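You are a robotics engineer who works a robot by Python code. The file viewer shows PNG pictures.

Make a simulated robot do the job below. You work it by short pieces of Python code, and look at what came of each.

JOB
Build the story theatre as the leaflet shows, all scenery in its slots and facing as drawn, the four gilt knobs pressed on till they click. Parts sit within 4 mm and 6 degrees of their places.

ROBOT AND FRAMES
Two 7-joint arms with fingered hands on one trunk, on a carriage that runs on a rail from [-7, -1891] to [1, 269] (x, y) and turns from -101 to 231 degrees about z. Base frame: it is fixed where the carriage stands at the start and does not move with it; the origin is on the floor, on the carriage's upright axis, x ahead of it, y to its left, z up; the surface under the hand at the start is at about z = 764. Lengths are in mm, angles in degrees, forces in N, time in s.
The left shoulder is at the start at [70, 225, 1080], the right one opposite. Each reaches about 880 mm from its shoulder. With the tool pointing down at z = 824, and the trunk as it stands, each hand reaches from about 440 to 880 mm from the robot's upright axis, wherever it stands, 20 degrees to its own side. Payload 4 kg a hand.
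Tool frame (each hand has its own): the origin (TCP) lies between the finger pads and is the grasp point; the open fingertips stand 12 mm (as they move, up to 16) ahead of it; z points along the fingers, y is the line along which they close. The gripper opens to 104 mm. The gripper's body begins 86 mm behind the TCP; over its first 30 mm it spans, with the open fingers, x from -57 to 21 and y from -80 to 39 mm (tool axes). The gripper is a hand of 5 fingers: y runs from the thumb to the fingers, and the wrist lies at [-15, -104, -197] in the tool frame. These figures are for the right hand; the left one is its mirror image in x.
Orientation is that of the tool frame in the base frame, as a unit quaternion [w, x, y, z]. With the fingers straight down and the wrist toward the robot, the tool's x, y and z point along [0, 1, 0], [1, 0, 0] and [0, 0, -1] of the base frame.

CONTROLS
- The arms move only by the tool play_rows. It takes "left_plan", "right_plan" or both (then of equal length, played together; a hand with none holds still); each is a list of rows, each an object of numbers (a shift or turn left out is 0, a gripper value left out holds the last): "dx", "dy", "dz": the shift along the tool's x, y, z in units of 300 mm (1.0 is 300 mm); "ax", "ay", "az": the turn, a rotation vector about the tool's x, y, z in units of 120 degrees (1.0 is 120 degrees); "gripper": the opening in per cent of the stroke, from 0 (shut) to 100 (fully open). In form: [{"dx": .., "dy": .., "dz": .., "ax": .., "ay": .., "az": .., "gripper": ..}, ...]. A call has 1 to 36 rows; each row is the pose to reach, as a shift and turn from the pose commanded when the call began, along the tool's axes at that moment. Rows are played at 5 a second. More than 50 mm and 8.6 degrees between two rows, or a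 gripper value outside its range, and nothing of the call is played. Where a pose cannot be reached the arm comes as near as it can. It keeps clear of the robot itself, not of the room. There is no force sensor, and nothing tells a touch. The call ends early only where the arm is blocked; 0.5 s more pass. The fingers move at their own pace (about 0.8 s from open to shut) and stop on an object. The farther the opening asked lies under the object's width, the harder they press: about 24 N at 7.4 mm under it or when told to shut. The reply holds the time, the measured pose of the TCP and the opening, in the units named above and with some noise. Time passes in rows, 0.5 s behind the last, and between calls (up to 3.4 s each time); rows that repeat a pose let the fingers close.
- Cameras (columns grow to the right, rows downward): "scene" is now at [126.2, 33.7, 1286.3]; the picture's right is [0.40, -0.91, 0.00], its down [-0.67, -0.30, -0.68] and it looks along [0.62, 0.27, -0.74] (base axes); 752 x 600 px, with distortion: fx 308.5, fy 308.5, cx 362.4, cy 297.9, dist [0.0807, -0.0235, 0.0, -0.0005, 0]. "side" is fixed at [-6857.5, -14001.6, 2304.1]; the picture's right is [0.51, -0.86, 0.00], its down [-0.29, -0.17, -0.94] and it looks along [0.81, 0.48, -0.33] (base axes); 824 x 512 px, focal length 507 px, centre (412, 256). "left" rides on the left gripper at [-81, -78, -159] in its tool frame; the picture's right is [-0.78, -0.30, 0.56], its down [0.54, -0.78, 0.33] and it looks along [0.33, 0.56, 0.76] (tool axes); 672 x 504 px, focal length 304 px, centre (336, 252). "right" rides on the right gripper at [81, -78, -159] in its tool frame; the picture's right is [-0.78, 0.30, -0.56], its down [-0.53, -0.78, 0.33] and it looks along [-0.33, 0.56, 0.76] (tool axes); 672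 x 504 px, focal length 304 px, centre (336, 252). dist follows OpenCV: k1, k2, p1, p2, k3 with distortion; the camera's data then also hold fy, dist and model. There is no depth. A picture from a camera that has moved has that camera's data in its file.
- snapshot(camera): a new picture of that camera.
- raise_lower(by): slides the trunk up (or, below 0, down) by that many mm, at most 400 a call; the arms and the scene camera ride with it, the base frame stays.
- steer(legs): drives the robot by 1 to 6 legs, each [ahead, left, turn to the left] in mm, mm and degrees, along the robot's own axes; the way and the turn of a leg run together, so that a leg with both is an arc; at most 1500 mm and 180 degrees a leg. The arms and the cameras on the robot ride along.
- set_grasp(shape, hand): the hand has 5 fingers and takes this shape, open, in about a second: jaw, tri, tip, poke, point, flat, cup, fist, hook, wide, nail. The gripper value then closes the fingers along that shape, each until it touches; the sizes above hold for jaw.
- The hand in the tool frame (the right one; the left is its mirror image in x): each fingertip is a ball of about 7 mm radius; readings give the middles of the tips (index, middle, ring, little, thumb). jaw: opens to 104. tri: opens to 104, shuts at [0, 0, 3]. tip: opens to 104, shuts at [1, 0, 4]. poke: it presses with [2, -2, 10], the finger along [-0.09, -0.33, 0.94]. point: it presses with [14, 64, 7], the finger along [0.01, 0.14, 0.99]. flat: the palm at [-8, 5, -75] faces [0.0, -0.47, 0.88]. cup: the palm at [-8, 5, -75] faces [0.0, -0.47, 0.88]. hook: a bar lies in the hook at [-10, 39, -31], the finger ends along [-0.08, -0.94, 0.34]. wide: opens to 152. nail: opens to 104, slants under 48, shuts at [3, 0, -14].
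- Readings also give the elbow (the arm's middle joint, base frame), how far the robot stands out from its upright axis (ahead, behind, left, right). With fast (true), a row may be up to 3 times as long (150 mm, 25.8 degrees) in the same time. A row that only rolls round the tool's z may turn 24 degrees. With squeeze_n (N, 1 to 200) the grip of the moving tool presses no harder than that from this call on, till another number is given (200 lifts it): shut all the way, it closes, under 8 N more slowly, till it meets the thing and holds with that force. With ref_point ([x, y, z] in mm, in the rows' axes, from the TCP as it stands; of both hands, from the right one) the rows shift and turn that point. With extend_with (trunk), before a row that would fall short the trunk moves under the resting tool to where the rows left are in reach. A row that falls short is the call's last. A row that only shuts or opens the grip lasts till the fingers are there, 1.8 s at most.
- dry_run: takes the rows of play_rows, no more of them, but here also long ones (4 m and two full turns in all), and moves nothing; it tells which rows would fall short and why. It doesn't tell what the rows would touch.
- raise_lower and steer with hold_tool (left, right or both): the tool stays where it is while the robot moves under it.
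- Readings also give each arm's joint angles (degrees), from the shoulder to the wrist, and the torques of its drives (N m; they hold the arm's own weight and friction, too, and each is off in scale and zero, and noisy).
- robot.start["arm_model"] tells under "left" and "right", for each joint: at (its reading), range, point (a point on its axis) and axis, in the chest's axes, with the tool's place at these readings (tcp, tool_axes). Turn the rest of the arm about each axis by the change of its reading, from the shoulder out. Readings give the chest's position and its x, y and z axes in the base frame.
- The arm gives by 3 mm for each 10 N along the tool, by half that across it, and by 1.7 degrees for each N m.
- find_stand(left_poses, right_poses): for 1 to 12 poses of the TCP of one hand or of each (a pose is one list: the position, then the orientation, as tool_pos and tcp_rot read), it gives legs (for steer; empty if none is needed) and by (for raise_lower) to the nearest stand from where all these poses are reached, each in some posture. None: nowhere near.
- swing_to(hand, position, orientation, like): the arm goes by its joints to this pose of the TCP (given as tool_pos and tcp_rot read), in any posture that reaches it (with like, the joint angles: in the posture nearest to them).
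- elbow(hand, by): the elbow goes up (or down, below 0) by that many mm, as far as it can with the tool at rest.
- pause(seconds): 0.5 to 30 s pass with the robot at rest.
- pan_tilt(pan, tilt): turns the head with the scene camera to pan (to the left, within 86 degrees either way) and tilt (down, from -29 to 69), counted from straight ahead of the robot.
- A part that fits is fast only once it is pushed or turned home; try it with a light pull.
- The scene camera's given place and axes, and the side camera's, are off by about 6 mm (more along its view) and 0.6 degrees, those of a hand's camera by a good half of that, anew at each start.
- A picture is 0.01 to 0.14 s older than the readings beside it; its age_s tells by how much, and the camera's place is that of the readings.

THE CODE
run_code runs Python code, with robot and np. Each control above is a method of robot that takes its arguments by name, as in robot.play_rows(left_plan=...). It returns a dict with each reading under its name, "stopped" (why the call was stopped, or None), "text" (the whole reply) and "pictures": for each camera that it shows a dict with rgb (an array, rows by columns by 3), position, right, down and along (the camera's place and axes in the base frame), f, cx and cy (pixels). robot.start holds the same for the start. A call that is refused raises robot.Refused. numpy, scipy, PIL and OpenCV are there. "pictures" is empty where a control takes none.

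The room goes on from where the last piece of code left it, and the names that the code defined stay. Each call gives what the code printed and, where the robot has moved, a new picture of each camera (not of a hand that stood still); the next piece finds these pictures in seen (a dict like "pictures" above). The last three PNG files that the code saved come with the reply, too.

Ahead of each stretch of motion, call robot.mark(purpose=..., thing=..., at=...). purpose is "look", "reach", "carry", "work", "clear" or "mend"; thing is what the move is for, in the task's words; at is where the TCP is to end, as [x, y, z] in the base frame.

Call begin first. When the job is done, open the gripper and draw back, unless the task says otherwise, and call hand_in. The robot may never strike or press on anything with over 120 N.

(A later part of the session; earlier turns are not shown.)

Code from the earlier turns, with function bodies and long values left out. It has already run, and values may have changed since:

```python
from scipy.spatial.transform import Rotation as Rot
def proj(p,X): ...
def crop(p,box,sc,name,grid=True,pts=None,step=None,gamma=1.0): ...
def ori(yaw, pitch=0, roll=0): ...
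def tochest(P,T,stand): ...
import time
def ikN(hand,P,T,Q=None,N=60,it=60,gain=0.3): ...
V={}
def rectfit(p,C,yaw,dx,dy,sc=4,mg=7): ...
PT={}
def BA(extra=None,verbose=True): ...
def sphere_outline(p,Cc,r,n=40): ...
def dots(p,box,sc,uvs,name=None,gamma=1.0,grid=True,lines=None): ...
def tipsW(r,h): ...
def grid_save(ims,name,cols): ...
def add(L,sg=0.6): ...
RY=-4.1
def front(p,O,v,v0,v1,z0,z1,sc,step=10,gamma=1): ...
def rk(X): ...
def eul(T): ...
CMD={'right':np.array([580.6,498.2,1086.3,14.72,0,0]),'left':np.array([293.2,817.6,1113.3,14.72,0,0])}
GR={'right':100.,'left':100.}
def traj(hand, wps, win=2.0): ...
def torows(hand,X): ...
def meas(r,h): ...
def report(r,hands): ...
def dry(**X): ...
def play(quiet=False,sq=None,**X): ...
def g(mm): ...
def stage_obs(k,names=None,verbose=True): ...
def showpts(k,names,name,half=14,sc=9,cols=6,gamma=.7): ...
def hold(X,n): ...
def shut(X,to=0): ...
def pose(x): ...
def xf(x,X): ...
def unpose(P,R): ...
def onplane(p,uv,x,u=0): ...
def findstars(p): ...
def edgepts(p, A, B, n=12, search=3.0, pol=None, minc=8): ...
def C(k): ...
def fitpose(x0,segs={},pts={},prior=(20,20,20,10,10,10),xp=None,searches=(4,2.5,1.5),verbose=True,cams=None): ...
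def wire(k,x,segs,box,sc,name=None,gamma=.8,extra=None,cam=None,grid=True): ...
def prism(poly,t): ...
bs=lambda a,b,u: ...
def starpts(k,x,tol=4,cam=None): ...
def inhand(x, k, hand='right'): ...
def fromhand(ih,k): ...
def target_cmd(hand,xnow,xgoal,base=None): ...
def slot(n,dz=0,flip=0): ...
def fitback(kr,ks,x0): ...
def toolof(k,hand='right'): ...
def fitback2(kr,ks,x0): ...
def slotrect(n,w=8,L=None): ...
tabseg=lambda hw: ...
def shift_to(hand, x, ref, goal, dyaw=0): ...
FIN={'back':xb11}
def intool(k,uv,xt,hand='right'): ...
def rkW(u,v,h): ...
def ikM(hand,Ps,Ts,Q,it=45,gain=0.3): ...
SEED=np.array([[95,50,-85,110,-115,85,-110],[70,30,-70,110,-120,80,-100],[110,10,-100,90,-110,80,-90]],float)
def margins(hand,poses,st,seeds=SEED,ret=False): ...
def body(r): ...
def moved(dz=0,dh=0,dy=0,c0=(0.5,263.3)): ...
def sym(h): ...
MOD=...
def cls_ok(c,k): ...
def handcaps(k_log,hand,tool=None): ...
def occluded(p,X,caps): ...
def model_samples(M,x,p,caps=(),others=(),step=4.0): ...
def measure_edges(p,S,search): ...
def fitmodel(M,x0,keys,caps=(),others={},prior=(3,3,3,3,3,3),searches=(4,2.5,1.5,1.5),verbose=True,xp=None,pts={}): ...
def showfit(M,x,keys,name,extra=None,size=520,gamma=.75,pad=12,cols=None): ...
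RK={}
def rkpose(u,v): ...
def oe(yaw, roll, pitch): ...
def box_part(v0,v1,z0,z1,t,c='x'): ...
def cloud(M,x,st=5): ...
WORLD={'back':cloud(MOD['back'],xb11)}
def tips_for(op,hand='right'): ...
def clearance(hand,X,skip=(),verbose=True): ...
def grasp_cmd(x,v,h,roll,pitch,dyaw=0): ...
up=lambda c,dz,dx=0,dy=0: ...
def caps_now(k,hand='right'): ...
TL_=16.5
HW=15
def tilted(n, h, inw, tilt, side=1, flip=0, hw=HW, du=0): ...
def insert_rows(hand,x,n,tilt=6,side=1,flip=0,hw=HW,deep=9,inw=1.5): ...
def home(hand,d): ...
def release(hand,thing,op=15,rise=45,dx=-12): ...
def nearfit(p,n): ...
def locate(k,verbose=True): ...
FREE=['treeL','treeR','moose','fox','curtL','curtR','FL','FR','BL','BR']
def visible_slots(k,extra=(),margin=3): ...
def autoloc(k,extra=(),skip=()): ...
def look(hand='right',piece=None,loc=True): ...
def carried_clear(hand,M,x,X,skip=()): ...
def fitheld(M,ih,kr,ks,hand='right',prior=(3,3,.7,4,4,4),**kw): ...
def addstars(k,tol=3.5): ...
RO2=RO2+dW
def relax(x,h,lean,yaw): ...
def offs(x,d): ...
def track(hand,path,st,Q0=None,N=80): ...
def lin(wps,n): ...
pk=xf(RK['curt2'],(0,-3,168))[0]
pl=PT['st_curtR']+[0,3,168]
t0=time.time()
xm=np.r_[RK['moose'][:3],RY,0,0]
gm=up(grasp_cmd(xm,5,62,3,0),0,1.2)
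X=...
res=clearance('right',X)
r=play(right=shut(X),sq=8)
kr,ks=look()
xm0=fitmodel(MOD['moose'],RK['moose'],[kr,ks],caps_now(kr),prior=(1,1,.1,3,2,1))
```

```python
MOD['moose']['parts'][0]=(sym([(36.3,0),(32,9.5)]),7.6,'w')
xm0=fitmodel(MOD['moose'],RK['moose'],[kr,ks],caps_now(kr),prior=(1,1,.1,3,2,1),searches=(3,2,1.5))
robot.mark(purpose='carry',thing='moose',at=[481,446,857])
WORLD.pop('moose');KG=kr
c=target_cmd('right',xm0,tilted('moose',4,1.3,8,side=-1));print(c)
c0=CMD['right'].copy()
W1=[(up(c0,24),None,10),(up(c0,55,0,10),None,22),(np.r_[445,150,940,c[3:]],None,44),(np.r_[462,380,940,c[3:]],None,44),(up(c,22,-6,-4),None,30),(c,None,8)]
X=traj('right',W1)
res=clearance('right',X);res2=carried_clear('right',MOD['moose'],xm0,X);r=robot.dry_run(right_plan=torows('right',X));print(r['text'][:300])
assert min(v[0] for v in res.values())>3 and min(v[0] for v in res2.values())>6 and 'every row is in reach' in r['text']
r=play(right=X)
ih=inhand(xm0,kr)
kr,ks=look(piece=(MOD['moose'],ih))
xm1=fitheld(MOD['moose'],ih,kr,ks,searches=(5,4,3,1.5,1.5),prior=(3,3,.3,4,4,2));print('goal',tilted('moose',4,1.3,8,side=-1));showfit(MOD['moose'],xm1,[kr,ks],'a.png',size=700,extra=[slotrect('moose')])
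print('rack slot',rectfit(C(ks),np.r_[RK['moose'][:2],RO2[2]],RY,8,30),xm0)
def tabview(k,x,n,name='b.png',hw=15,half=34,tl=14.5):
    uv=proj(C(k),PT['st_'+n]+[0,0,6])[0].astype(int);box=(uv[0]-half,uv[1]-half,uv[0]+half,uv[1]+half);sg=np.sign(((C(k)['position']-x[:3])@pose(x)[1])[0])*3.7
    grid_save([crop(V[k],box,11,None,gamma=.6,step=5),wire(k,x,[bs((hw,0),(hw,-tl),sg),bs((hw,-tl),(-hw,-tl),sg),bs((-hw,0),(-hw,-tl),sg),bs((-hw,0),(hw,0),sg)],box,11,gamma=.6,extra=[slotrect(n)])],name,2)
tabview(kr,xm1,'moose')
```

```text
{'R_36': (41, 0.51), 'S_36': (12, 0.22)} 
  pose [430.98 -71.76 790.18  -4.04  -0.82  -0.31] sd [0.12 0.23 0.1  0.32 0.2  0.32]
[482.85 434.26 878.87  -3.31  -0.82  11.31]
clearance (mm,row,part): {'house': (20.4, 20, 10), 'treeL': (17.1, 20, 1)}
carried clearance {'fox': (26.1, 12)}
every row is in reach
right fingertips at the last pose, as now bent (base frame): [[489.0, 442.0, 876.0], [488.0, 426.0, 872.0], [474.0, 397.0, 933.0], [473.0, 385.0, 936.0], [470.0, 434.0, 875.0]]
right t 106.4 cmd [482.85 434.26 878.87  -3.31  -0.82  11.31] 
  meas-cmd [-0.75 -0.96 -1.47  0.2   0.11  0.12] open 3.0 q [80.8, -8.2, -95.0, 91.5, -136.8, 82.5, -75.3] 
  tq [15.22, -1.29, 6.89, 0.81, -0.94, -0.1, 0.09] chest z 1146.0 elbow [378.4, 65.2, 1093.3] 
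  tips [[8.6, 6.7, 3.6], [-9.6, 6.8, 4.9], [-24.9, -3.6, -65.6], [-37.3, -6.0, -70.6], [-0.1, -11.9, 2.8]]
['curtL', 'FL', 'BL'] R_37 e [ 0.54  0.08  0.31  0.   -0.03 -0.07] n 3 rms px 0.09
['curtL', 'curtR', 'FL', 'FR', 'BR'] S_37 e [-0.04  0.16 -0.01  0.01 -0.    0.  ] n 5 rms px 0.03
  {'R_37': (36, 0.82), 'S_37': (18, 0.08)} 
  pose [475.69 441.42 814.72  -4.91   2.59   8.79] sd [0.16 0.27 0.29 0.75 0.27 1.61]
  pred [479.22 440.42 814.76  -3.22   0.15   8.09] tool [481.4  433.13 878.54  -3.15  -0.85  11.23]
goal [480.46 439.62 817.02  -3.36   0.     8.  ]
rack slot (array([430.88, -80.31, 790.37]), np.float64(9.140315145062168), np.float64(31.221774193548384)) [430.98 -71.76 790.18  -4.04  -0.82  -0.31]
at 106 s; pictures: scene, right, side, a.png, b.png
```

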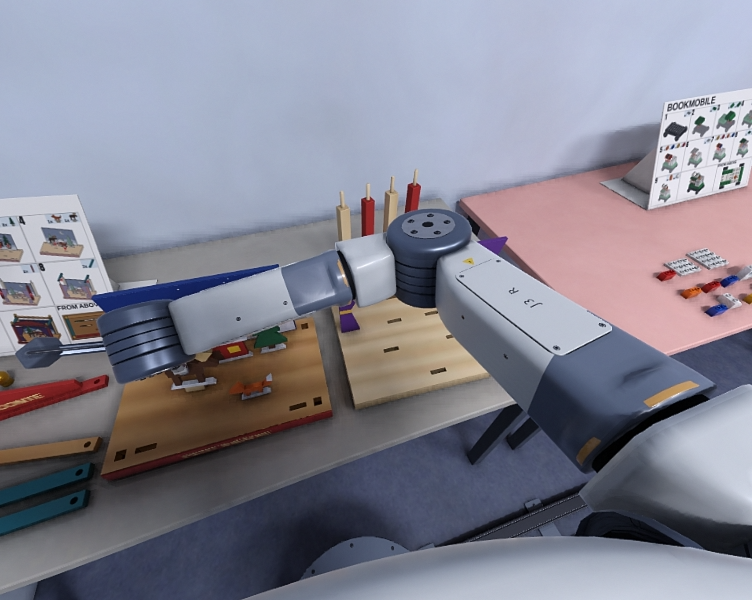

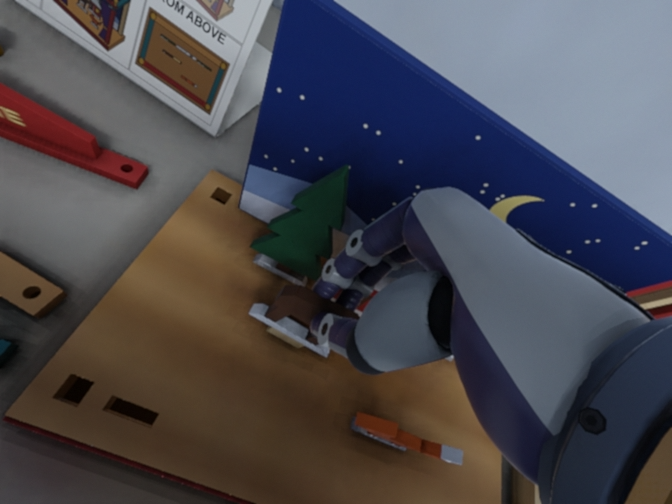

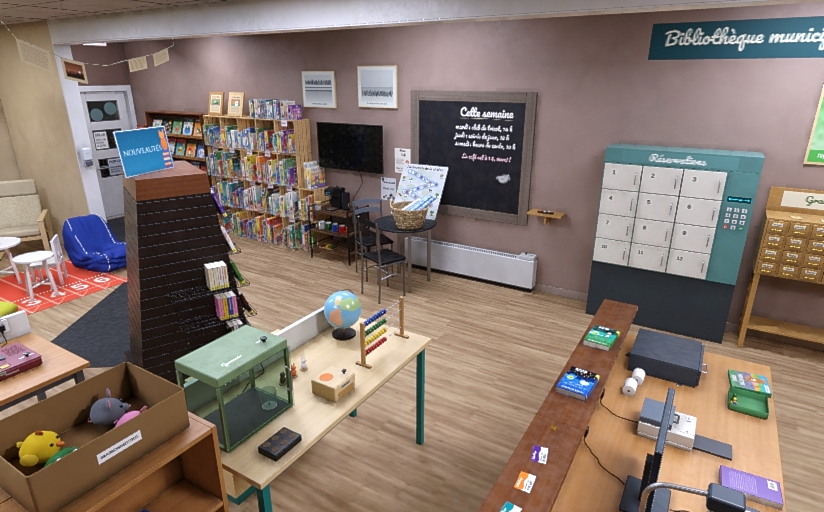

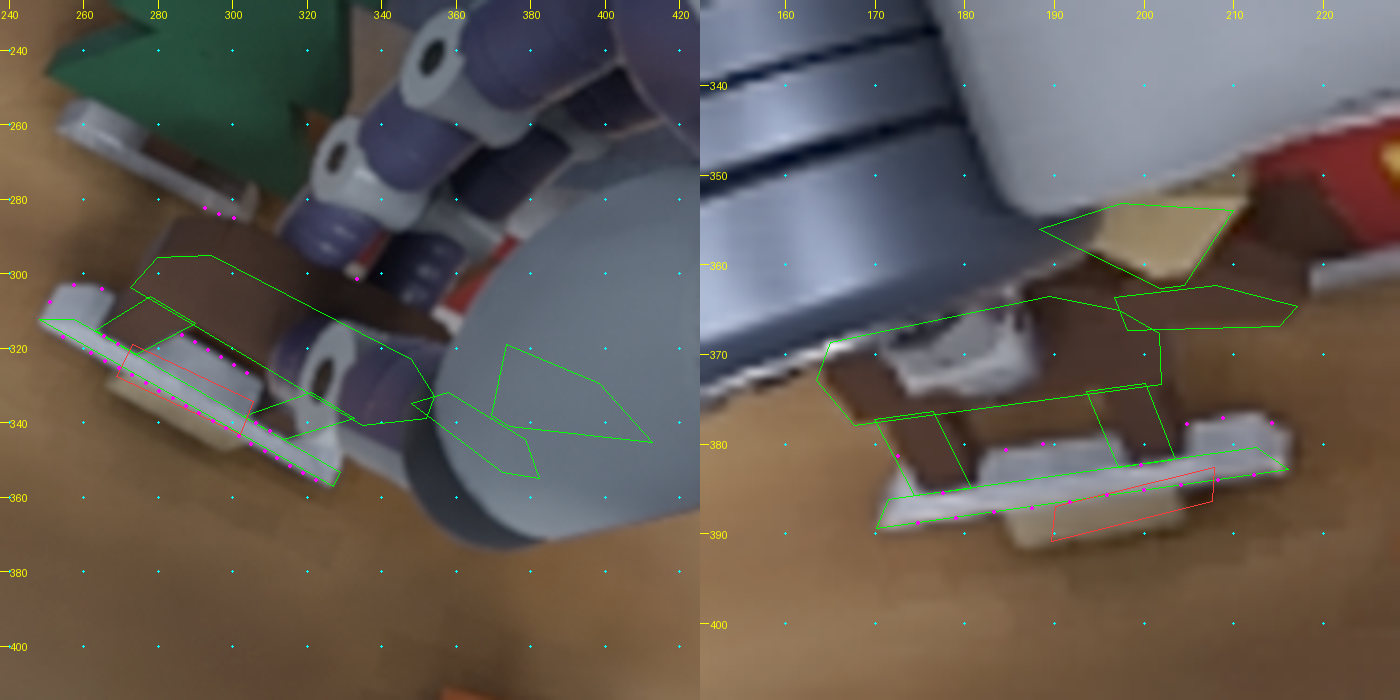

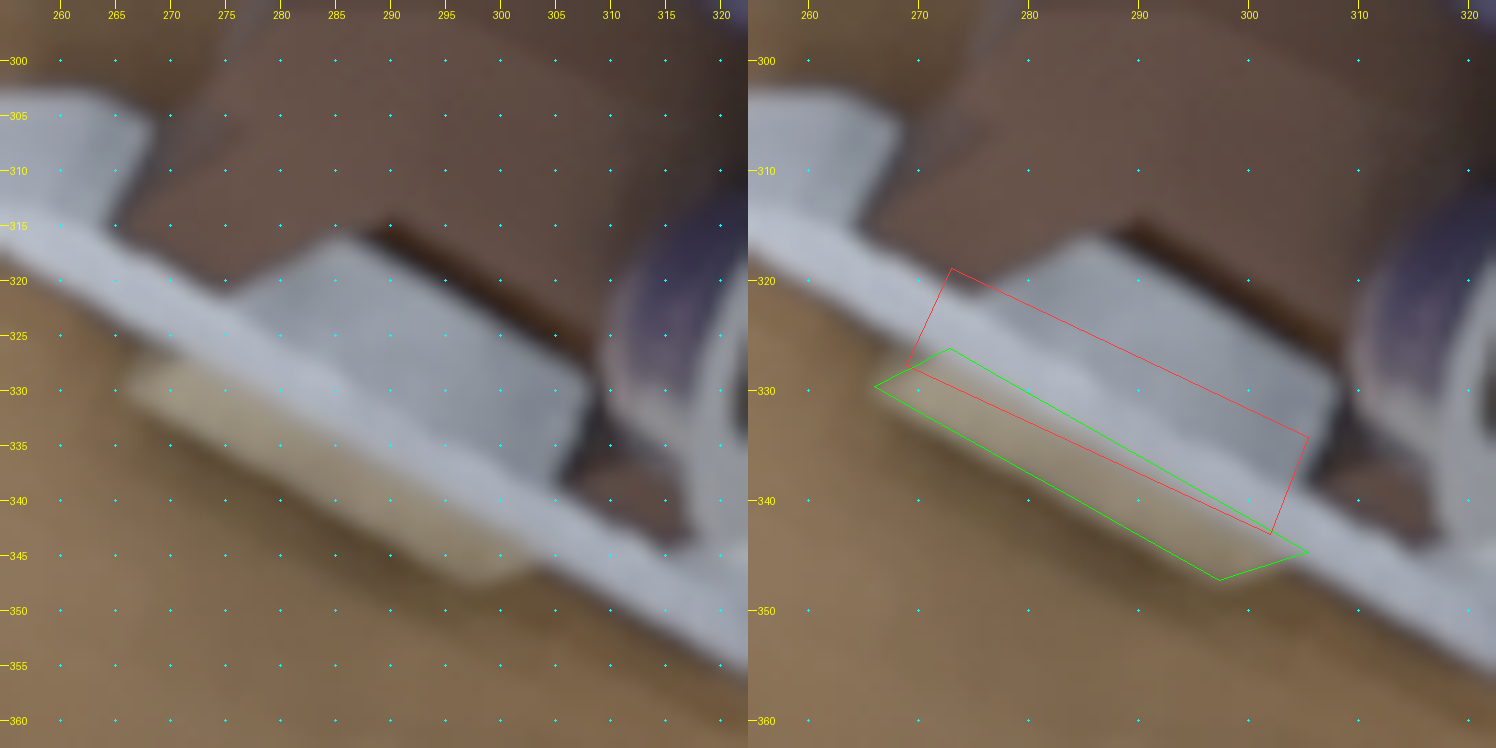

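```python
gl=tilted('moose',2.5,1.3,8,side=-1)
c=target_cmd('right',xm1,gl);print(c)
r=play(right=traj('right',[(c,None,2,1.5)],win=1.2))
ih=inhand(xm1,kr)
kr,ks=look(piece=(MOD['moose'],ih))
MB=dict(parts=MOD['moose']['parts'][:3]+[box_part(-15,15,-14.8,0,7.4,'t')],paint=MOD['moose']['paint'])
xm2=fitheld(MB,ih,kr,ks,searches=(3,2,1.5,1.5),prior=(2,2,.4,2,1,1));print('goal',gl);showfit(MB,xm2,[kr,ks],'a.png',size=700,extra=[slotrect('moose')]);tabview(kr,xm2,'moose')
```

```text
[484.96 433.72 880.05  -1.73   1.74  10.45]
right t 107.5 cmd [484.96 433.72 880.05  -1.73   1.74  10.45] 
  meas-cmd [-0.96 -1.32 -0.95 -0.05 -0.11 -0.19] open 3.0 q [78.8, -8.2, -93.4, 92.1, -140.7, 84.7, -78.1] 
  tq [15.66, -0.68, 7.16, 1.22, -0.72, -0.15, 0.07] chest z 1145.0 elbow [378.7, 66.8, 1079.2] 
  tips [[9.7, 6.2, 5.0], [-9.6, 6.8, 4.9], [-24.9, -3.6, -65.6], [-37.3, -6.0, -70.6], [-0.1, -11.9, 2.8]]
['curtL', 'FL', 'BL'] R_38 e [-0.11 -0.43  0.57 -0.01 -0.   -0.13] n 3 rms px 0.09
['curtL', 'curtR', 'FL', 'FR', 'BR'] S_38 e [-0.05  0.11  0.04  0.01  0.01 -0.  ] n 5 rms px 0.05
  {'R_38': (33, 0.43), 'S_38': (18, 0.15)} 
  pose [479.14 438.53 815.89  -1.55   2.78   7.63] sd [0.15 0.21 0.34 0.41 0.43 0.75]
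  pred [480.52 439.24 815.84  -3.69   0.13   7.91] tool [483.73 432.23 879.98  -1.9    1.58  10.28]
goal [480.46 439.62 815.52  -3.36   0.     8.  ]
at 108 s; pictures: scene, side, a.png, b.png
```

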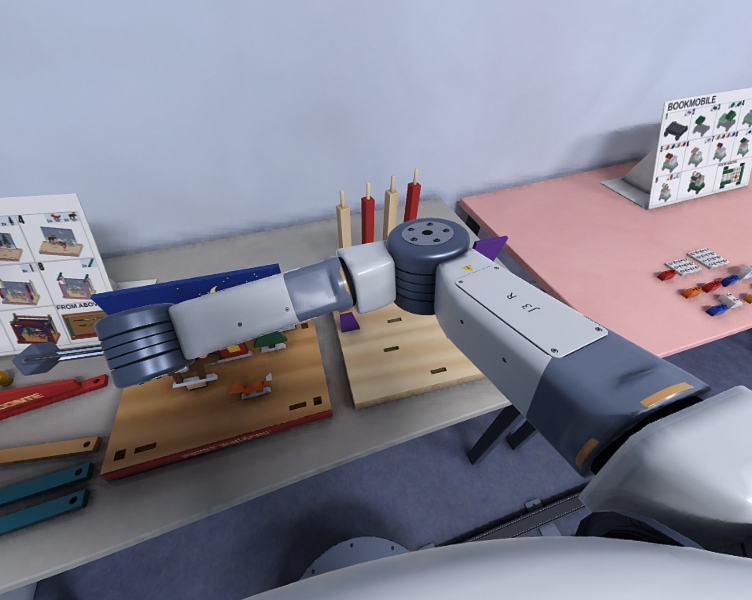

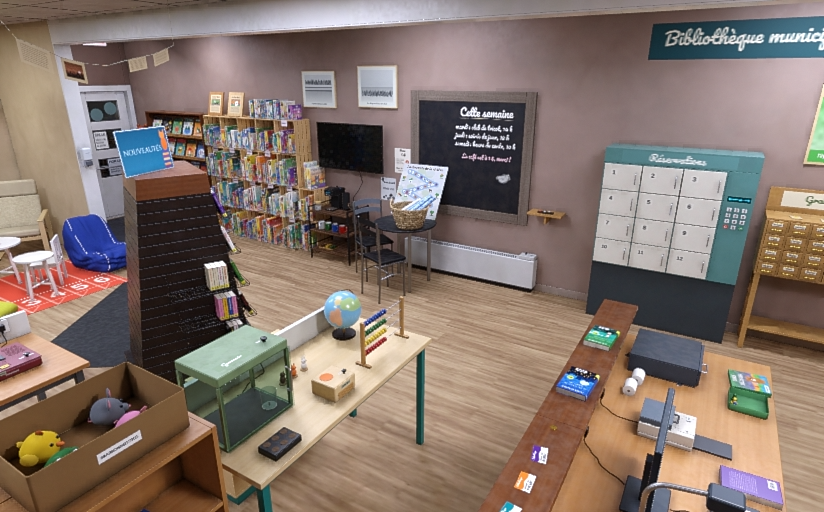

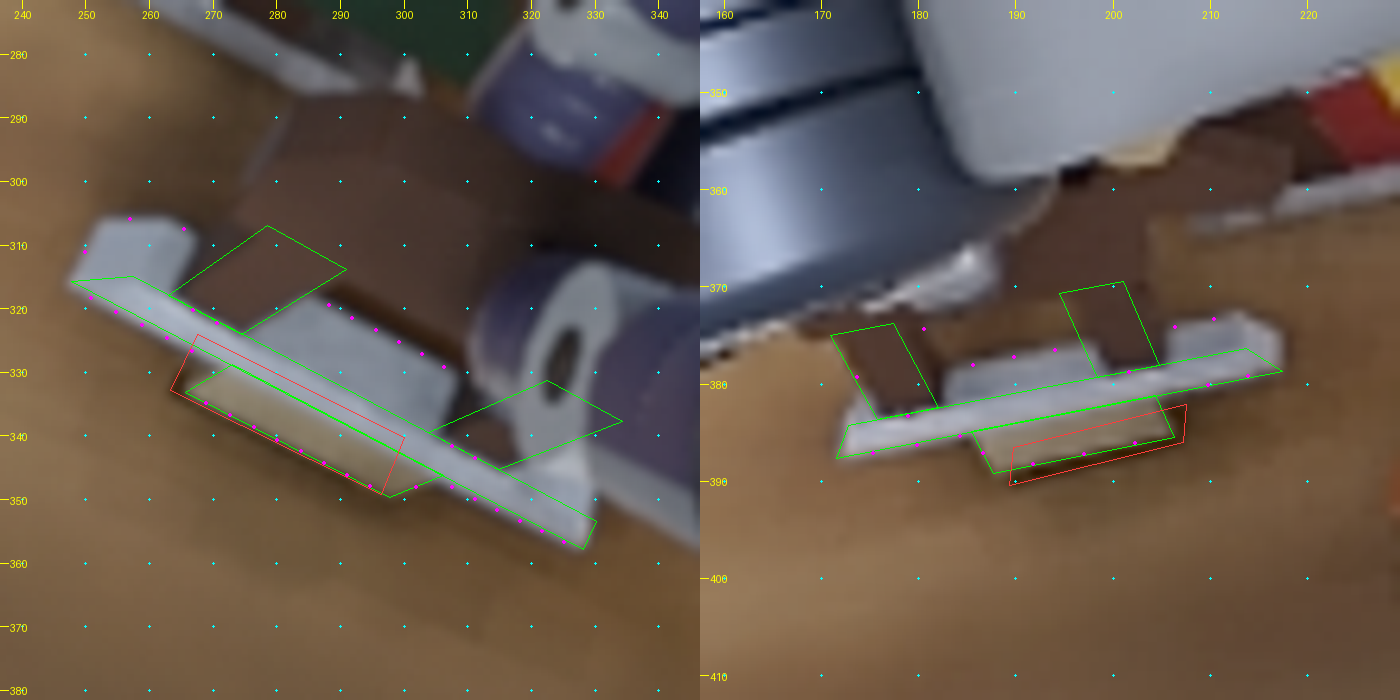

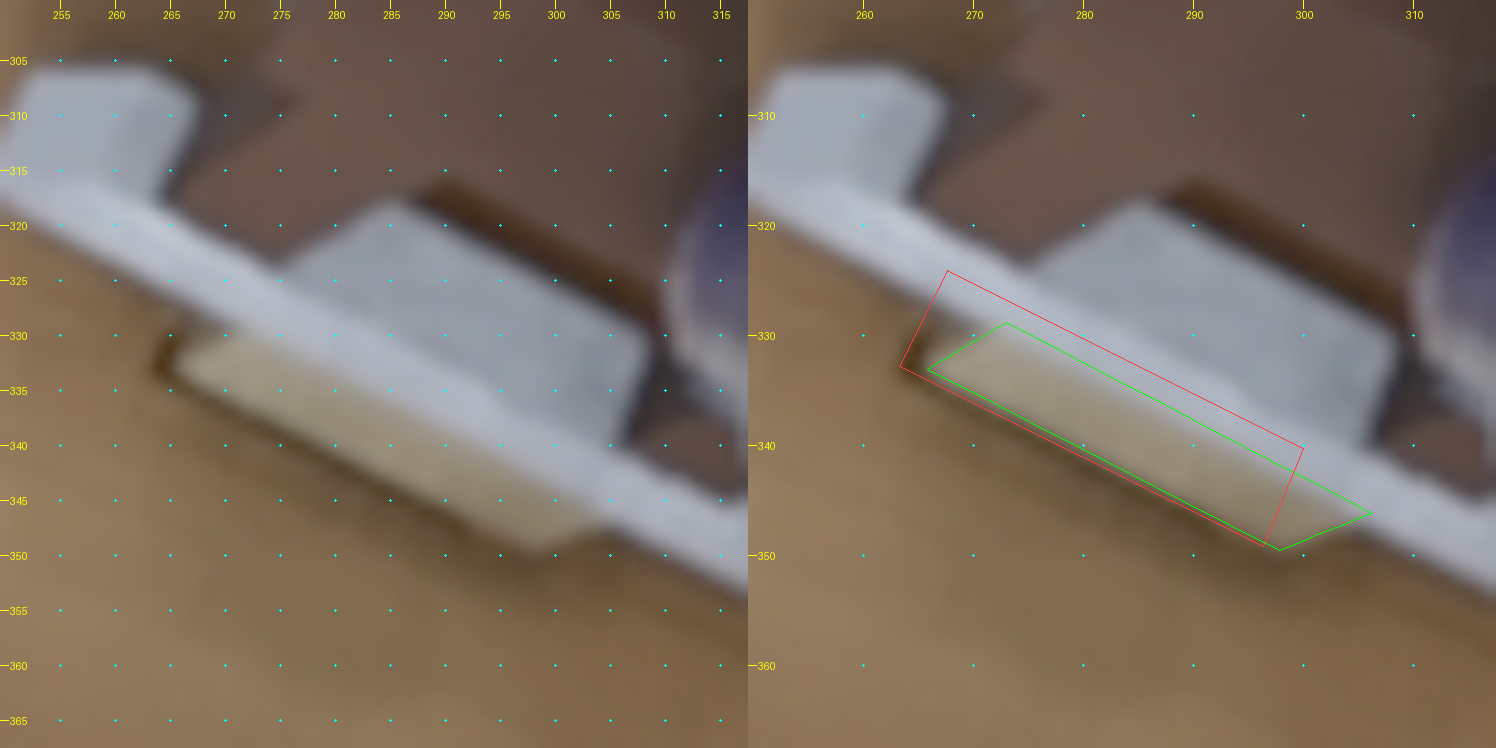

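```python
def keep_lean(xg,lean,side=1,hw=HW):
    L=xf(xg,(0,side*hw,-TL_))[0];y=xg.copy();y[4]=lean;y[:3]=L-pose(y)[1]@[0,side*hw,-TL_];return y
def insert_rows2(hand,x,n,tilt=8,side=1,flip=0,hw=HW,inw=1.3,over=1.6,du=0.0):
    gs=[(1.5,inw,tilt,1),(0.8,inw,tilt,1),(-0.8,inw,tilt,1),(-2,inw-.3,tilt,1),(-2.2,-.3,tilt,1),(-2.5,-over,tilt,1),(-3.3,-over,tilt*.75,1),(-4.3,-over,tilt*.5,.8),(-5.5,-over*.8,tilt*.25,.6),(-7,-over*.5,0,.3),(-9,0,0,0)]
    sd=side if not flip else -side
    return np.array([np.r_[target_cmd(hand,x,keep_lean(tilted(n,h,i,t,side,flip,hw,du),x[4]*l,sd,hw)),GR[hand]] for h,i,t,l in gs])
robot.mark(purpose='work',thing='moose',at=[483,446,857])
X=insert_rows2('right',xm2,'moose',side=-1,du=0.3);print(X[[0,5,-1]])
r=play(right=X)
ih=inhand(xm2,kr)
kr,ks=look(piece=(MOD['moose'],ih))
MB0=dict(parts=MOD['moose']['parts'][:3],paint=MOD['moose']['paint'])
xm3=fitheld(MB0,ih,kr,ks,searches=(5,3,1.5,1.5),prior=(2,2,2,2,2,2));print('goal',tilted('moose',-9,0,0));tabview(kr,xm3,'moose')
```

```text
[[487.28 434.14 878.62  -3.57   1.74  10.81   0.  ]
 [487.11 431.24 874.62  -3.57   1.74  10.81   0.  ]
 [483.88 444.5  866.51  -2.93   4.5    2.8    0.  ]]
right t 110.1 cmd [483.88 444.5  866.51  -2.93   4.5    2.8 ] 
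  meas-cmd [-0.98 -2.6  -0.91  0.31 -0.11 -0.02] open 3.3 q [77.6, -14.7, -95.7, 85.5, -143.0, 90.2, -80.5] 
  tq [13.81, -1.58, 6.58, 0.86, -1.02, -0.05, 0.01] chest z 1147.9 elbow [370.3, 104.4, 1076.6] 
  tips [[9.8, 6.2, 4.0], [-9.6, 6.8, 4.9], [-24.9, -3.6, -65.6], [-37.3, -6.0, -70.6], [-0.1, -11.9, 2.8]]
['curtL', 'BL'] R_39 e [ 0.15  0.19  0.92  0.01 -0.03 -0.07] n 2 rms px 0.07
['curtL', 'curtR', 'FL', 'FR'] S_39 e [-0.01  0.1  -0.07  0.01  0.   -0.  ] n 4 rms px 0.05
  {'R_39': (34, 0.45), 'S_39': (19, 0.17)} 
  pose [480.09 440.9  801.3   -2.84   2.44   0.34] sd [0.38 0.32 0.83 0.79 0.96 1.59]
  pred [480.6  440.35 801.66  -2.99   0.16   0.05] tool [482.53 442.61 866.15  -2.76   4.21   2.69]
goal [480.52 440.76 802.1   -3.36   0.     0.  ]
at 110 s; pictures: scene, right, side, b.png
```

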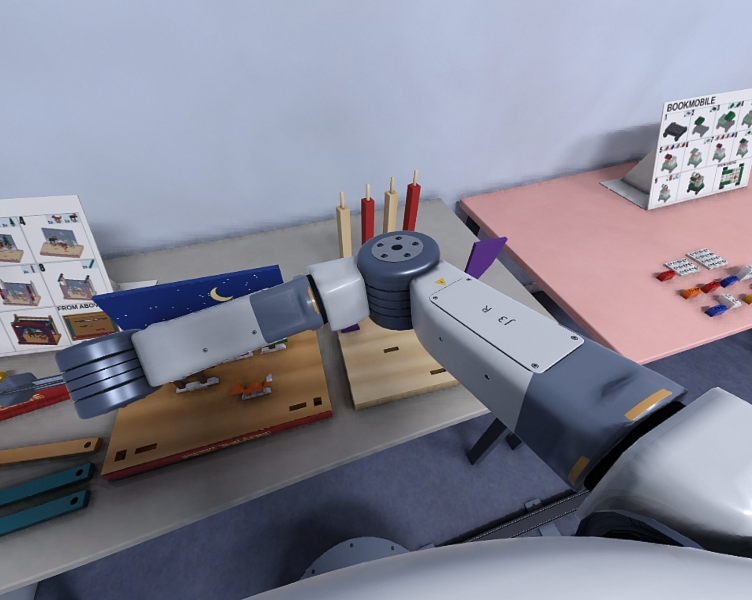

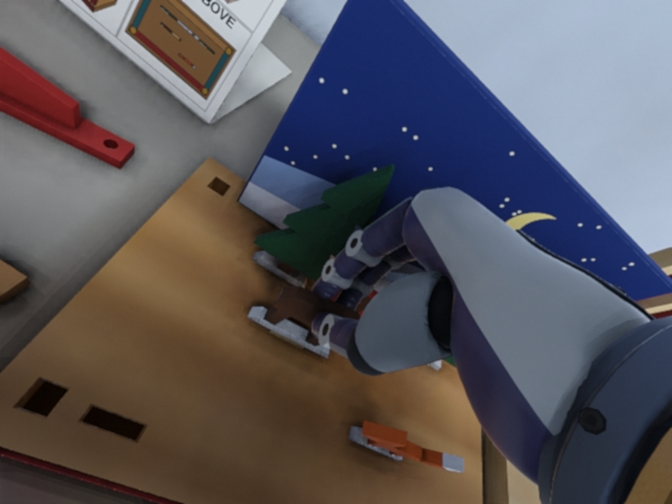

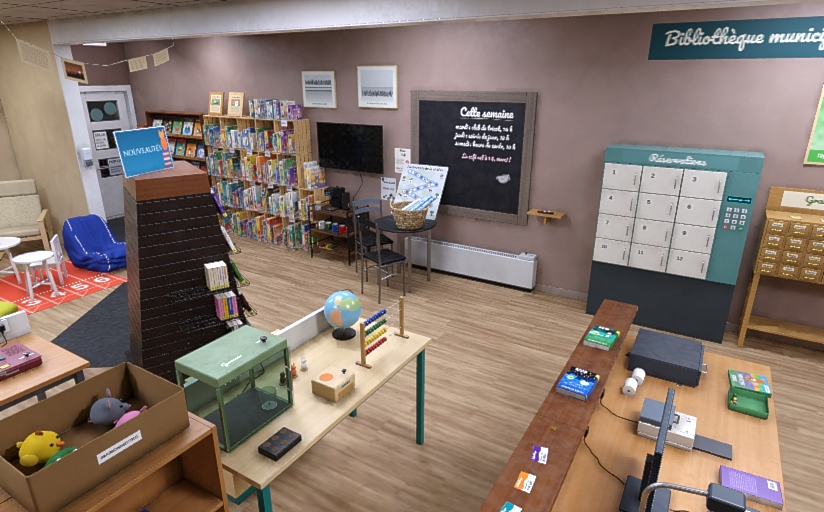

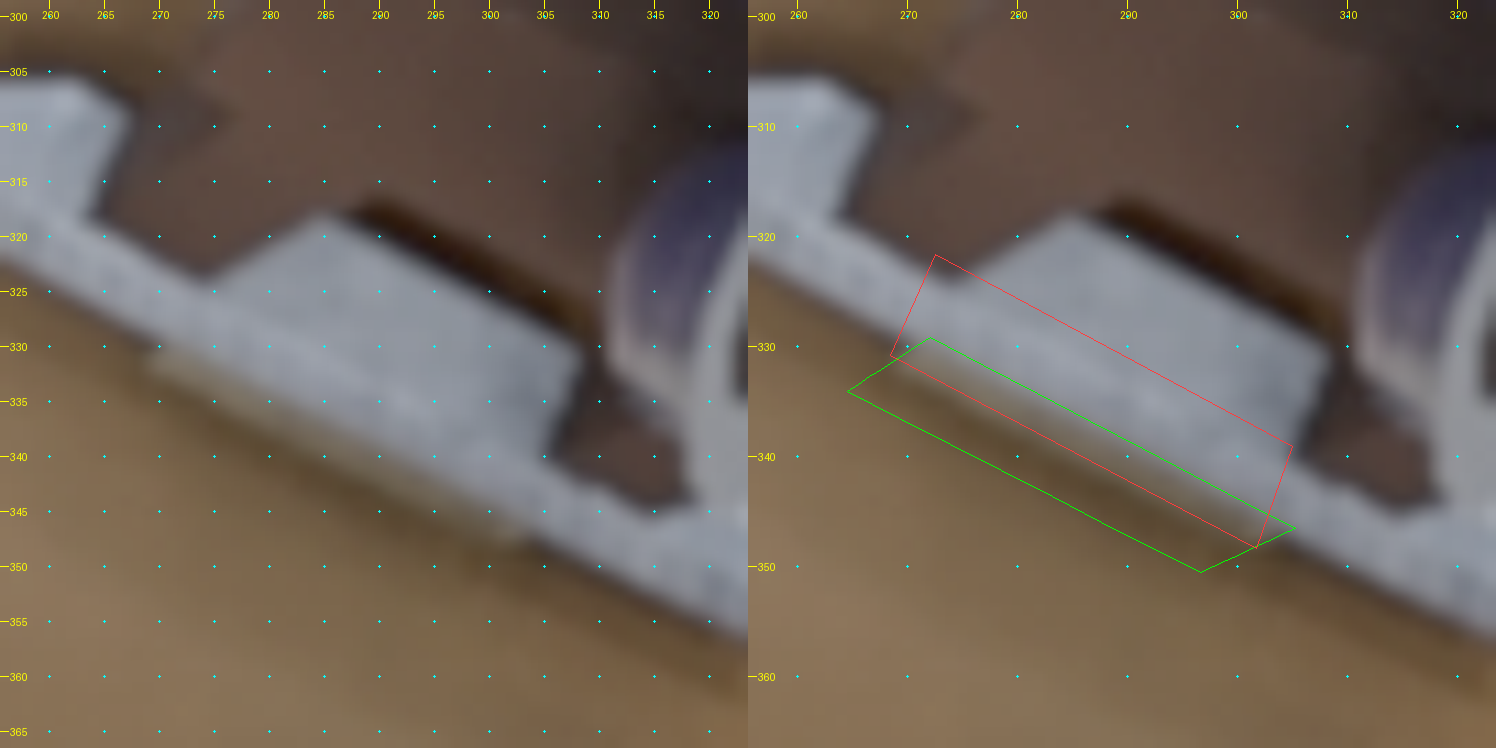

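```python
r=play(right=traj('right',[(up(CMD['right'],-9,-0.8,0.3),None,4)],win=1.2))
kr,ks=look(piece=(MOD['moose'],ih));x=fitheld(MB0,inhand(xm3,'R_39'),kr,ks,prior=(2,2,2,2,2,2));assert x[2]-PT['st_moose'][2]<2.5
WORLD['moose']=cloud(MOD['moose'],slot('moose'));FREE.remove('moose')
r=release('right','moose',op=18,rise=52,dx=-5)
st=(262.5,-6.3,1147)
for nm in('curt1','curt2'):
  pk=xf(RK[nm],(0,0,168))[0];pl=PT['st_curtR']+[0,0,168]
  for ro in(-20,-10,0,10,20):
    path=lin([np.r_[pk,-4,0,ro],np.r_[450,(pk[1]+pl[1])/2,1020,-93,0,ro],np.r_[pl,-183,0,ro]],17)
    Pc,Tc=tochest(pk,ori(-4,0,ro),st);o=track('right',path,st,Q0=SEED)
    print(nm,ro,'none' if not o else (round(o[0][0]),np.round(o[0][1][0]),np.round(o[0][1][8]),np.round(o[0][1][-1]),round(o[0][2])))
```

```text
right t 111.3 cmd [483.08 444.8  857.51  -2.93   4.5    2.8 ] 
  meas-cmd [-0.88 -1.3   1.29  0.23 -0.03  0.07] open 3.1 q [77.1, -14.8, -96.5, 85.3, -143.5, 89.6, -80.0] 
  tq [12.77, -1.46, 5.36, 1.16, -0.26, 0.07, 0.01] chest z 1147.8 elbow [367.2, 105.8, 1073.3] 
  tips [[9.8, 6.2, 4.0], [-9.6, 6.8, 4.9], [-24.9, -3.6, -65.6], [-37.3, -6.0, -70.6], [-0.1, -11.9, 2.8]]
['curtL', 'BL'] R_40 e [ 0.77 -0.71  1.74 -0.02 -0.06 -0.09] n 2 rms px 0.08
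['curtL', 'curtR', 'FL', 'FR'] S_40 e [-0.08  0.02  0.1   0.01  0.    0.  ] n 4 rms px 0.08
  {'R_40': (33, 0.32), 'S_40': (16, 0.12)} 
  pose [479.9  440.65 794.94  -2.73   2.73   0.68] sd [0.45 0.36 1.   0.83 1.07 1.65]
  pred [479.72 441.17 793.78  -2.81   2.32   0.35] tool [482.02 442.88 858.64  -2.74   4.33   2.71]
curt1 -20 (6, array([ 112.,   19., -113.,  111., -115.,   85.,  -94.]), array([ 123.,   -7., -124.,   77.,  -49.,  109.,  -36.]), array([ 105.,   14., -107.,   95.,  -33.,   74.,   55.]), 1227)
curt1 -10 (10, array([ 108.,   27., -108.,  114., -118.,   81.,  -93.]), array([ 125.,   -5., -121.,   84.,  -54.,  104.,  -26.]), array([ 107.,    9., -108.,   91.,  -34.,   80.,   62.]), 1238)
curt1 0 (12, array([ 102.,   34., -102.,  117., -121.,   76.,  -93.]), array([ 127.,   -3., -118.,   92.,  -60.,  100.,  -16.]), array([ 108.,    3., -109.,   86.,  -35.,   86.,   68.]), 1221)
curt1 10 (12, array([  96.,   41.,  -96.,  119., -123.,   70.,  -93.]), array([ 128.,   -3., -116.,   98.,  -66.,   98.,   -5.]), array([ 108.,   -3., -111.,   81.,  -35.,   93.,   73.]), 1185)
curt1 20 (10, array([  87.,   47.,  -88.,  120., -124.,   64.,  -94.]), array([ 129.,   -3., -115.,  104.,  -73.,   97.,    6.]), array([ 107.,   -9., -113.,   75.,  -35.,  100.,   78.]), 1143)
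curt2 -20 (8, array([  97.,   67.,  -98.,  120., -129.,   78., -131.]), array([ 126.,   12., -128.,   92.,  -59.,  106.,  -40.]), array([ 105.,   14., -107.,   95.,  -33.,   74.,   55.]), 1177)
curt2 -10 (12, array([  92.,   71.,  -91.,  118., -122.,   71., -133.]), array([ 127.,   15., -124.,   99.,  -64.,  103.,  -30.]), array([ 107.,    9., -108.,   91.,  -34.,   80.,   62.]), 1158)
curt2 0 (14, array([  88.,   75.,  -86.,  115., -114.,   64., -136.]), array([ 128.,   18., -122.,  106.,  -71.,  100.,  -20.]), array([ 108.,    3., -110.,   86.,  -35.,   86.,   67.]), 1147)
curt2 10 (13, array([  80.,   78.,  -78.,  112., -105.,   57., -141.]), array([ 128.,   19., -120.,  113.,  -78.,   99.,  -10.]), array([ 108.,   -3., -111.,   81.,  -35.,   93.,   73.]), 1136)
curt2 20 (11, array([  73.,   80.,  -72.,  109.,  -94.,   50., -146.]), array([ 127.,   20., -118.,  120.,  -85.,   99.,    1.]), array([ 107.,   -9., -113.,   75.,  -35.,  100.,   77.]), 1126)
at 113 s; pictures: scene, right, side
```

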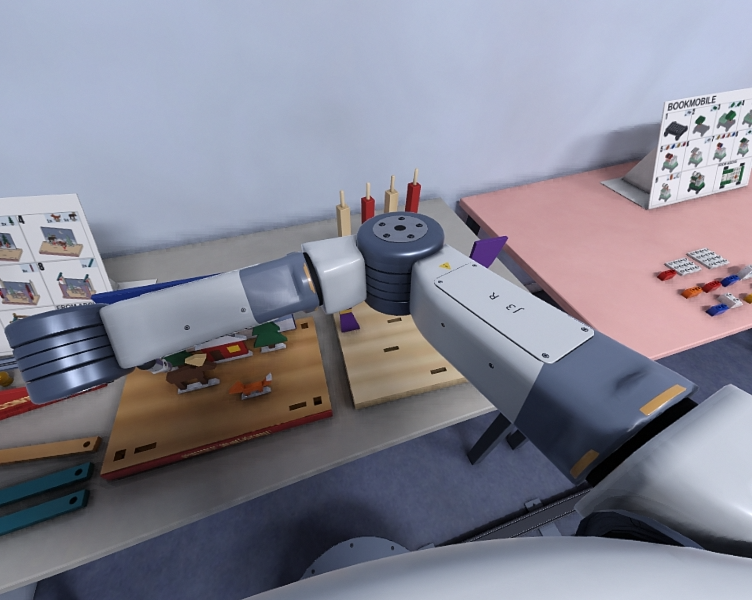

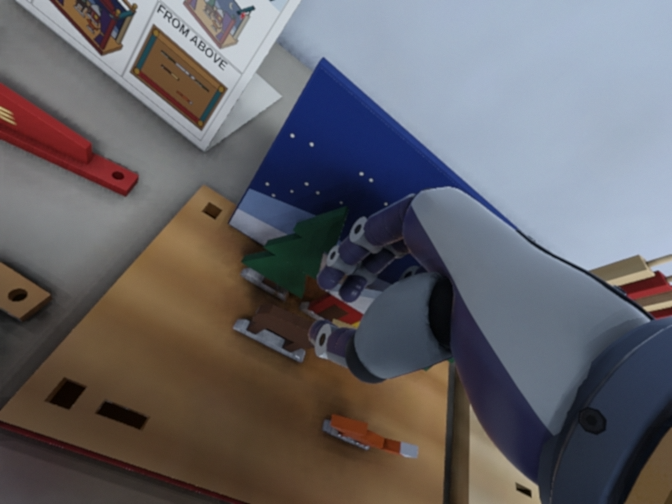

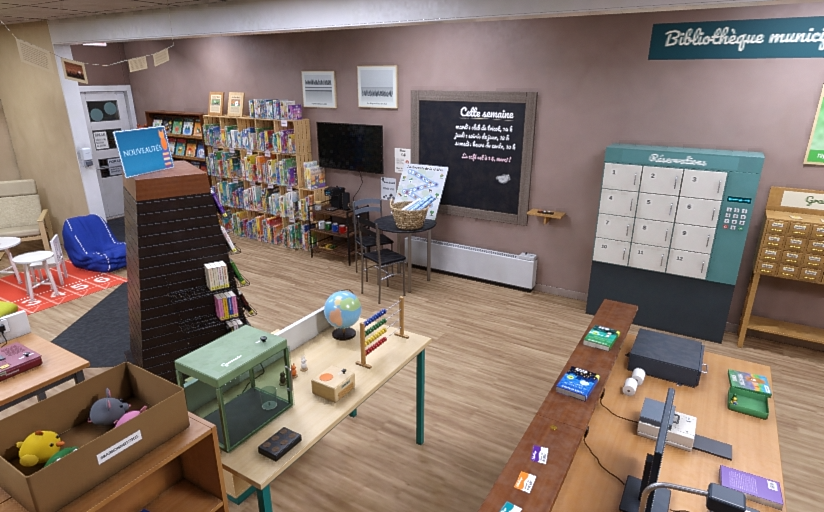

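```python
xc=np.r_[RK['curt1'][:3],RY,0,0]
gcu=up(grasp_cmd(xc,-1,168,3,0),0,1.2)
Xa=traj('right',[(np.r_[470,380,985,oe(-4,3,2)],g(26),35),(np.r_[500,190,1025,gcu[3:]],None,44),(up(gcu,48),None,30),(gcu,g(22),14)])
res=clearance('right',Xa)
cf=target_cmd('right',xc,tilted('curtR',4,1.3,4,side=1,flip=-180),base=gcu);print(gcu,cf)
sv=CMD['right'].copy();CMD['right']=gcu.copy();GR['right']=0
def flipW(c0,cf): return [(up(c0,26),None,10),(up(c0,45,-6),None,20),(np.r_[465,150,1012,c0[3]-65,0,c0[5]],None,30),(np.r_[410,215,1012,c0[3]-140,0,cf[5]],None,30),(up(cf,22,2,-6),None,30),(cf,None,8)]
Xb=traj('right',flipW(gcu,cf));res=clearance('right',Xb,skip=['curt1']);res2=carried_clear('right',MOD['curt'],xc,Xb,skip=['curt1'])
CMD['right']=sv;GR['right']=g(18)
print(len(Xa),len(Xb))
Xall=np.vstack([Xa[2::3],Xa[-1:],Xb]);r=robot.dry_run(right_plan=torows('right',Xall[:36])) if len(Xall)<=36 else robot.dry_run(right_plan=torows('right',np.vstack([Xa[3::4],Xa[-1:],Xb[1::2],Xb[-1:]])));print(r['text'])
```

```text
clearance (mm,row,part): {'curt1': (4.3, 14, 4), 'treeL': (22.1, 0, 0), 'moose': (21.0, 0, 2)}
[517.65 133.2  959.37  -4.1    0.     3.  ] [ 382.2   286.78  983.63 -183.36   -0.      7.  ]
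clearance (mm,row,part): {}
carried clearance {}
15 31
right hand would fall short: row 18, 19, 20 (row 18: joint 7 at its end (1 is at the shoulder); short by 6.0 mm and 99.0 degrees; another posture of the arm reaches the last pose; with extend_with the robot looks for a place from which the rows are in reach)
right fingertips at the last pose, as now bent (base frame): [[365.0, 277.0, 980.0], [365.0, 295.0, 979.0], [390.0, 317.0, 1035.0], [392.0, 329.0, 1040.0], [399.0, 284.0, 980.0]]
at 113 s; pictures: scene, side
```

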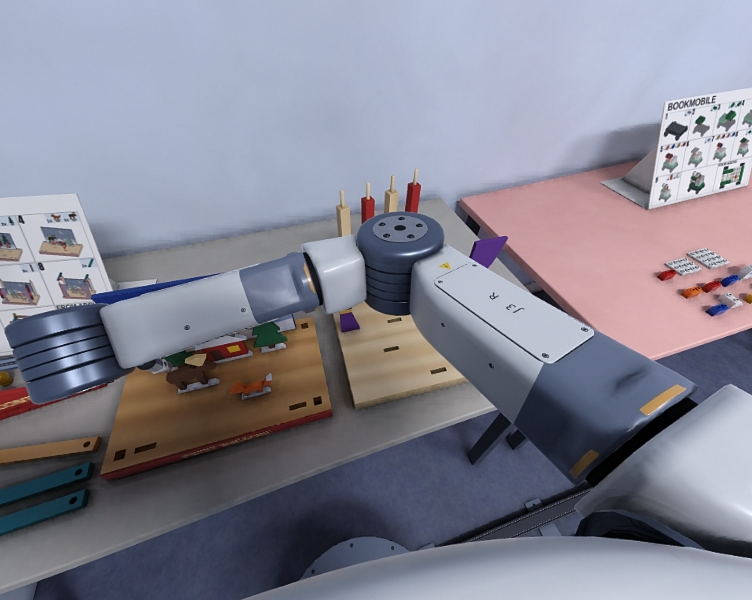

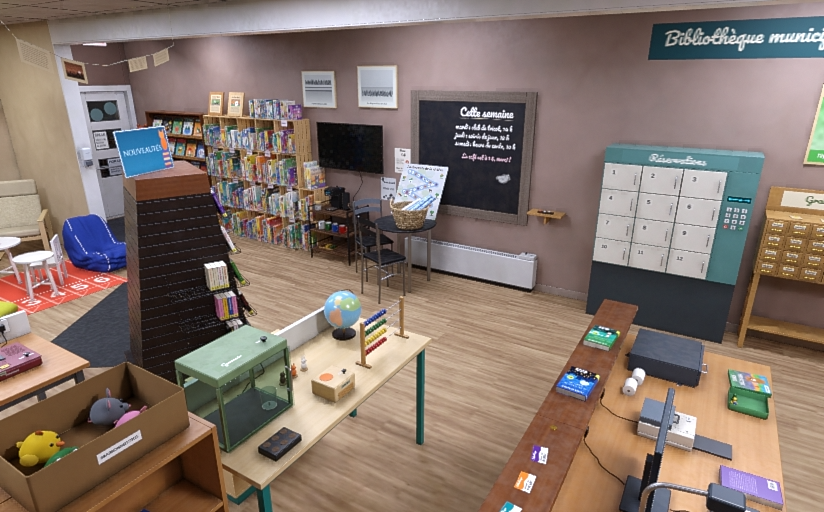

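```python
def torows(hand,X):
    P0=CMD[hand][:3];T0=ori(*CMD[hand][3:]);rows=[];pv=np.zeros(3)
    for x in X:
        d=T0.T@(x[:3]-P0)/300;a=np.degrees(Rot.from_matrix(T0.T@ori(*x[3:6])).as_rotvec());n=np.linalg.norm(a)
        if n>1e-6:
            b=a/n*(n-360)
            if np.linalg.norm(b-pv)<np.linalg.norm(a-pv):a=b
        pv=a;a=a/120
        rows.append(dict(dx=float(d[0]),dy=float(d[1]),dz=float(d[2]),ax=float(a[0]),ay=float(a[1]),az=float(a[2]),gripper=float(np.clip(x[6],0,100))))
    return rows
r=robot.dry_run(right_plan=torows('right',np.vstack([Xa[3::4],Xa[-1:],Xb])));print(r['text'])
```

```text
every row is in reach
right fingertips at the last pose, as now bent (base frame): [[365.0, 277.0, 980.0], [365.0, 295.0, 979.0], [390.0, 317.0, 1035.0], [392.0, 329.0, 1040.0], [399.0, 284.0, 980.0]]
at 113 s; pictures: scene, side
```

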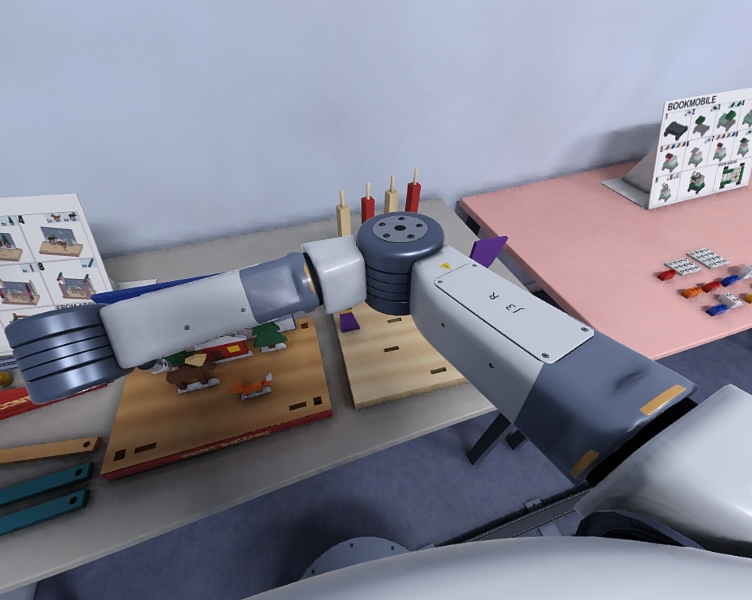

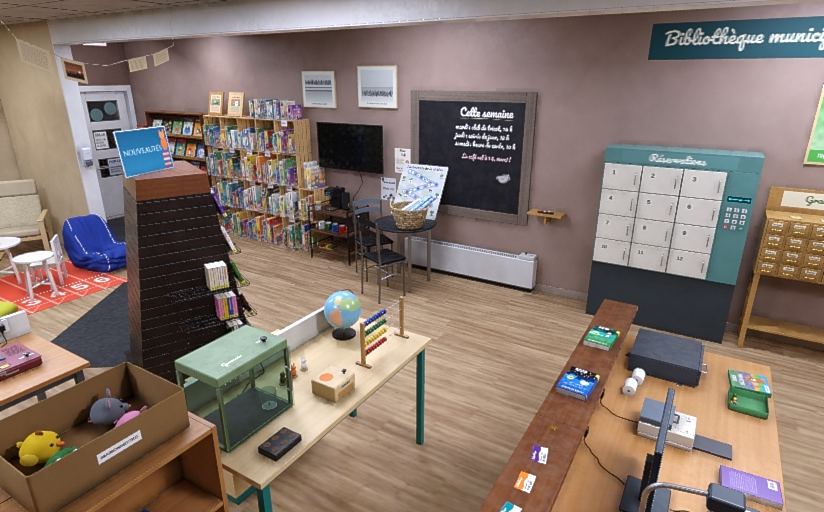

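```python
import inspect
print(np.round(Xa,1))
print(clearance('right',Xa,skip=('curt1',)))
print(list(V.keys())[-8:])
print(MOD['curt'].keys() if isinstance(MOD['curt'],dict) else type(MOD['curt']))
from PIL import Image
Image.fromarray(seen['scene']['rgb']).resize((1504,1200),Image.LANCZOS).save('a.png')
```

```text
[[ 477.3  438.9  918.    -3.     4.3    2.8   18. ]
 [ 475.3  422.4  936.8   -3.3    3.6    2.9   20. ]
 [ 472.5  399.6  962.4   -3.7    2.8    2.9   22.6]
 [ 472.8  370.6  982.6   -4.     2.     3.    24.4]
 [ 477.5  332.7  995.    -4.1    1.5    3.    25. ]
 [ 484.1  290.8 1003.8   -4.1    1.1    3.    25. ]
 [ 490.7  248.9 1012.6   -4.1    0.6    3.    25. ]
 [ 497.5  208.5 1019.7   -4.1    0.2    3.    25. ]
 [ 505.1  174.7 1019.1   -4.1    0.     3.    25. ]
 [ 512.8  148.8 1011.2   -4.1    0.     3.    24.9]
 [ 517.   135.3 1000.1   -4.1    0.     3.    24.4]
 [ 517.6  133.2  986.7   -4.1    0.     3.    23.3]
 [ 517.6  133.2  973.    -4.1    0.     3.    22.2]
 [ 517.6  133.2  962.9   -4.1    0.     3.    21.4]
 [ 517.6  133.2  959.4   -4.1    0.     3.    21.2]]
clearance (mm,row,part): {'treeL': (22.1, 0, 0), 'moose': (21.0, 0, 2)}
{'back': (42.0, 6, 0), 'post1': (111.1, 14, 3), 'house': (48.1, 0, 2), 'treeR': (54.1, 4, 2), 'treeL': (22.1, 0, 0), 'fox': (97.8, 0, 4), 'moose': (21.0, 0, 2), 'post2': (141.6, 14, 3), 'post3': (178.0, 14, 10), 'curt2': (188.1, 14, 12), 'post4': (223.9, 14, 8)}
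['R_37', 'S_37', 'R_38', 'S_38', 'R_39', 'S_39', 'R_40', 'S_40']
dict_keys(['parts', 'paint'])
at 113 s; pictures: a.png
```

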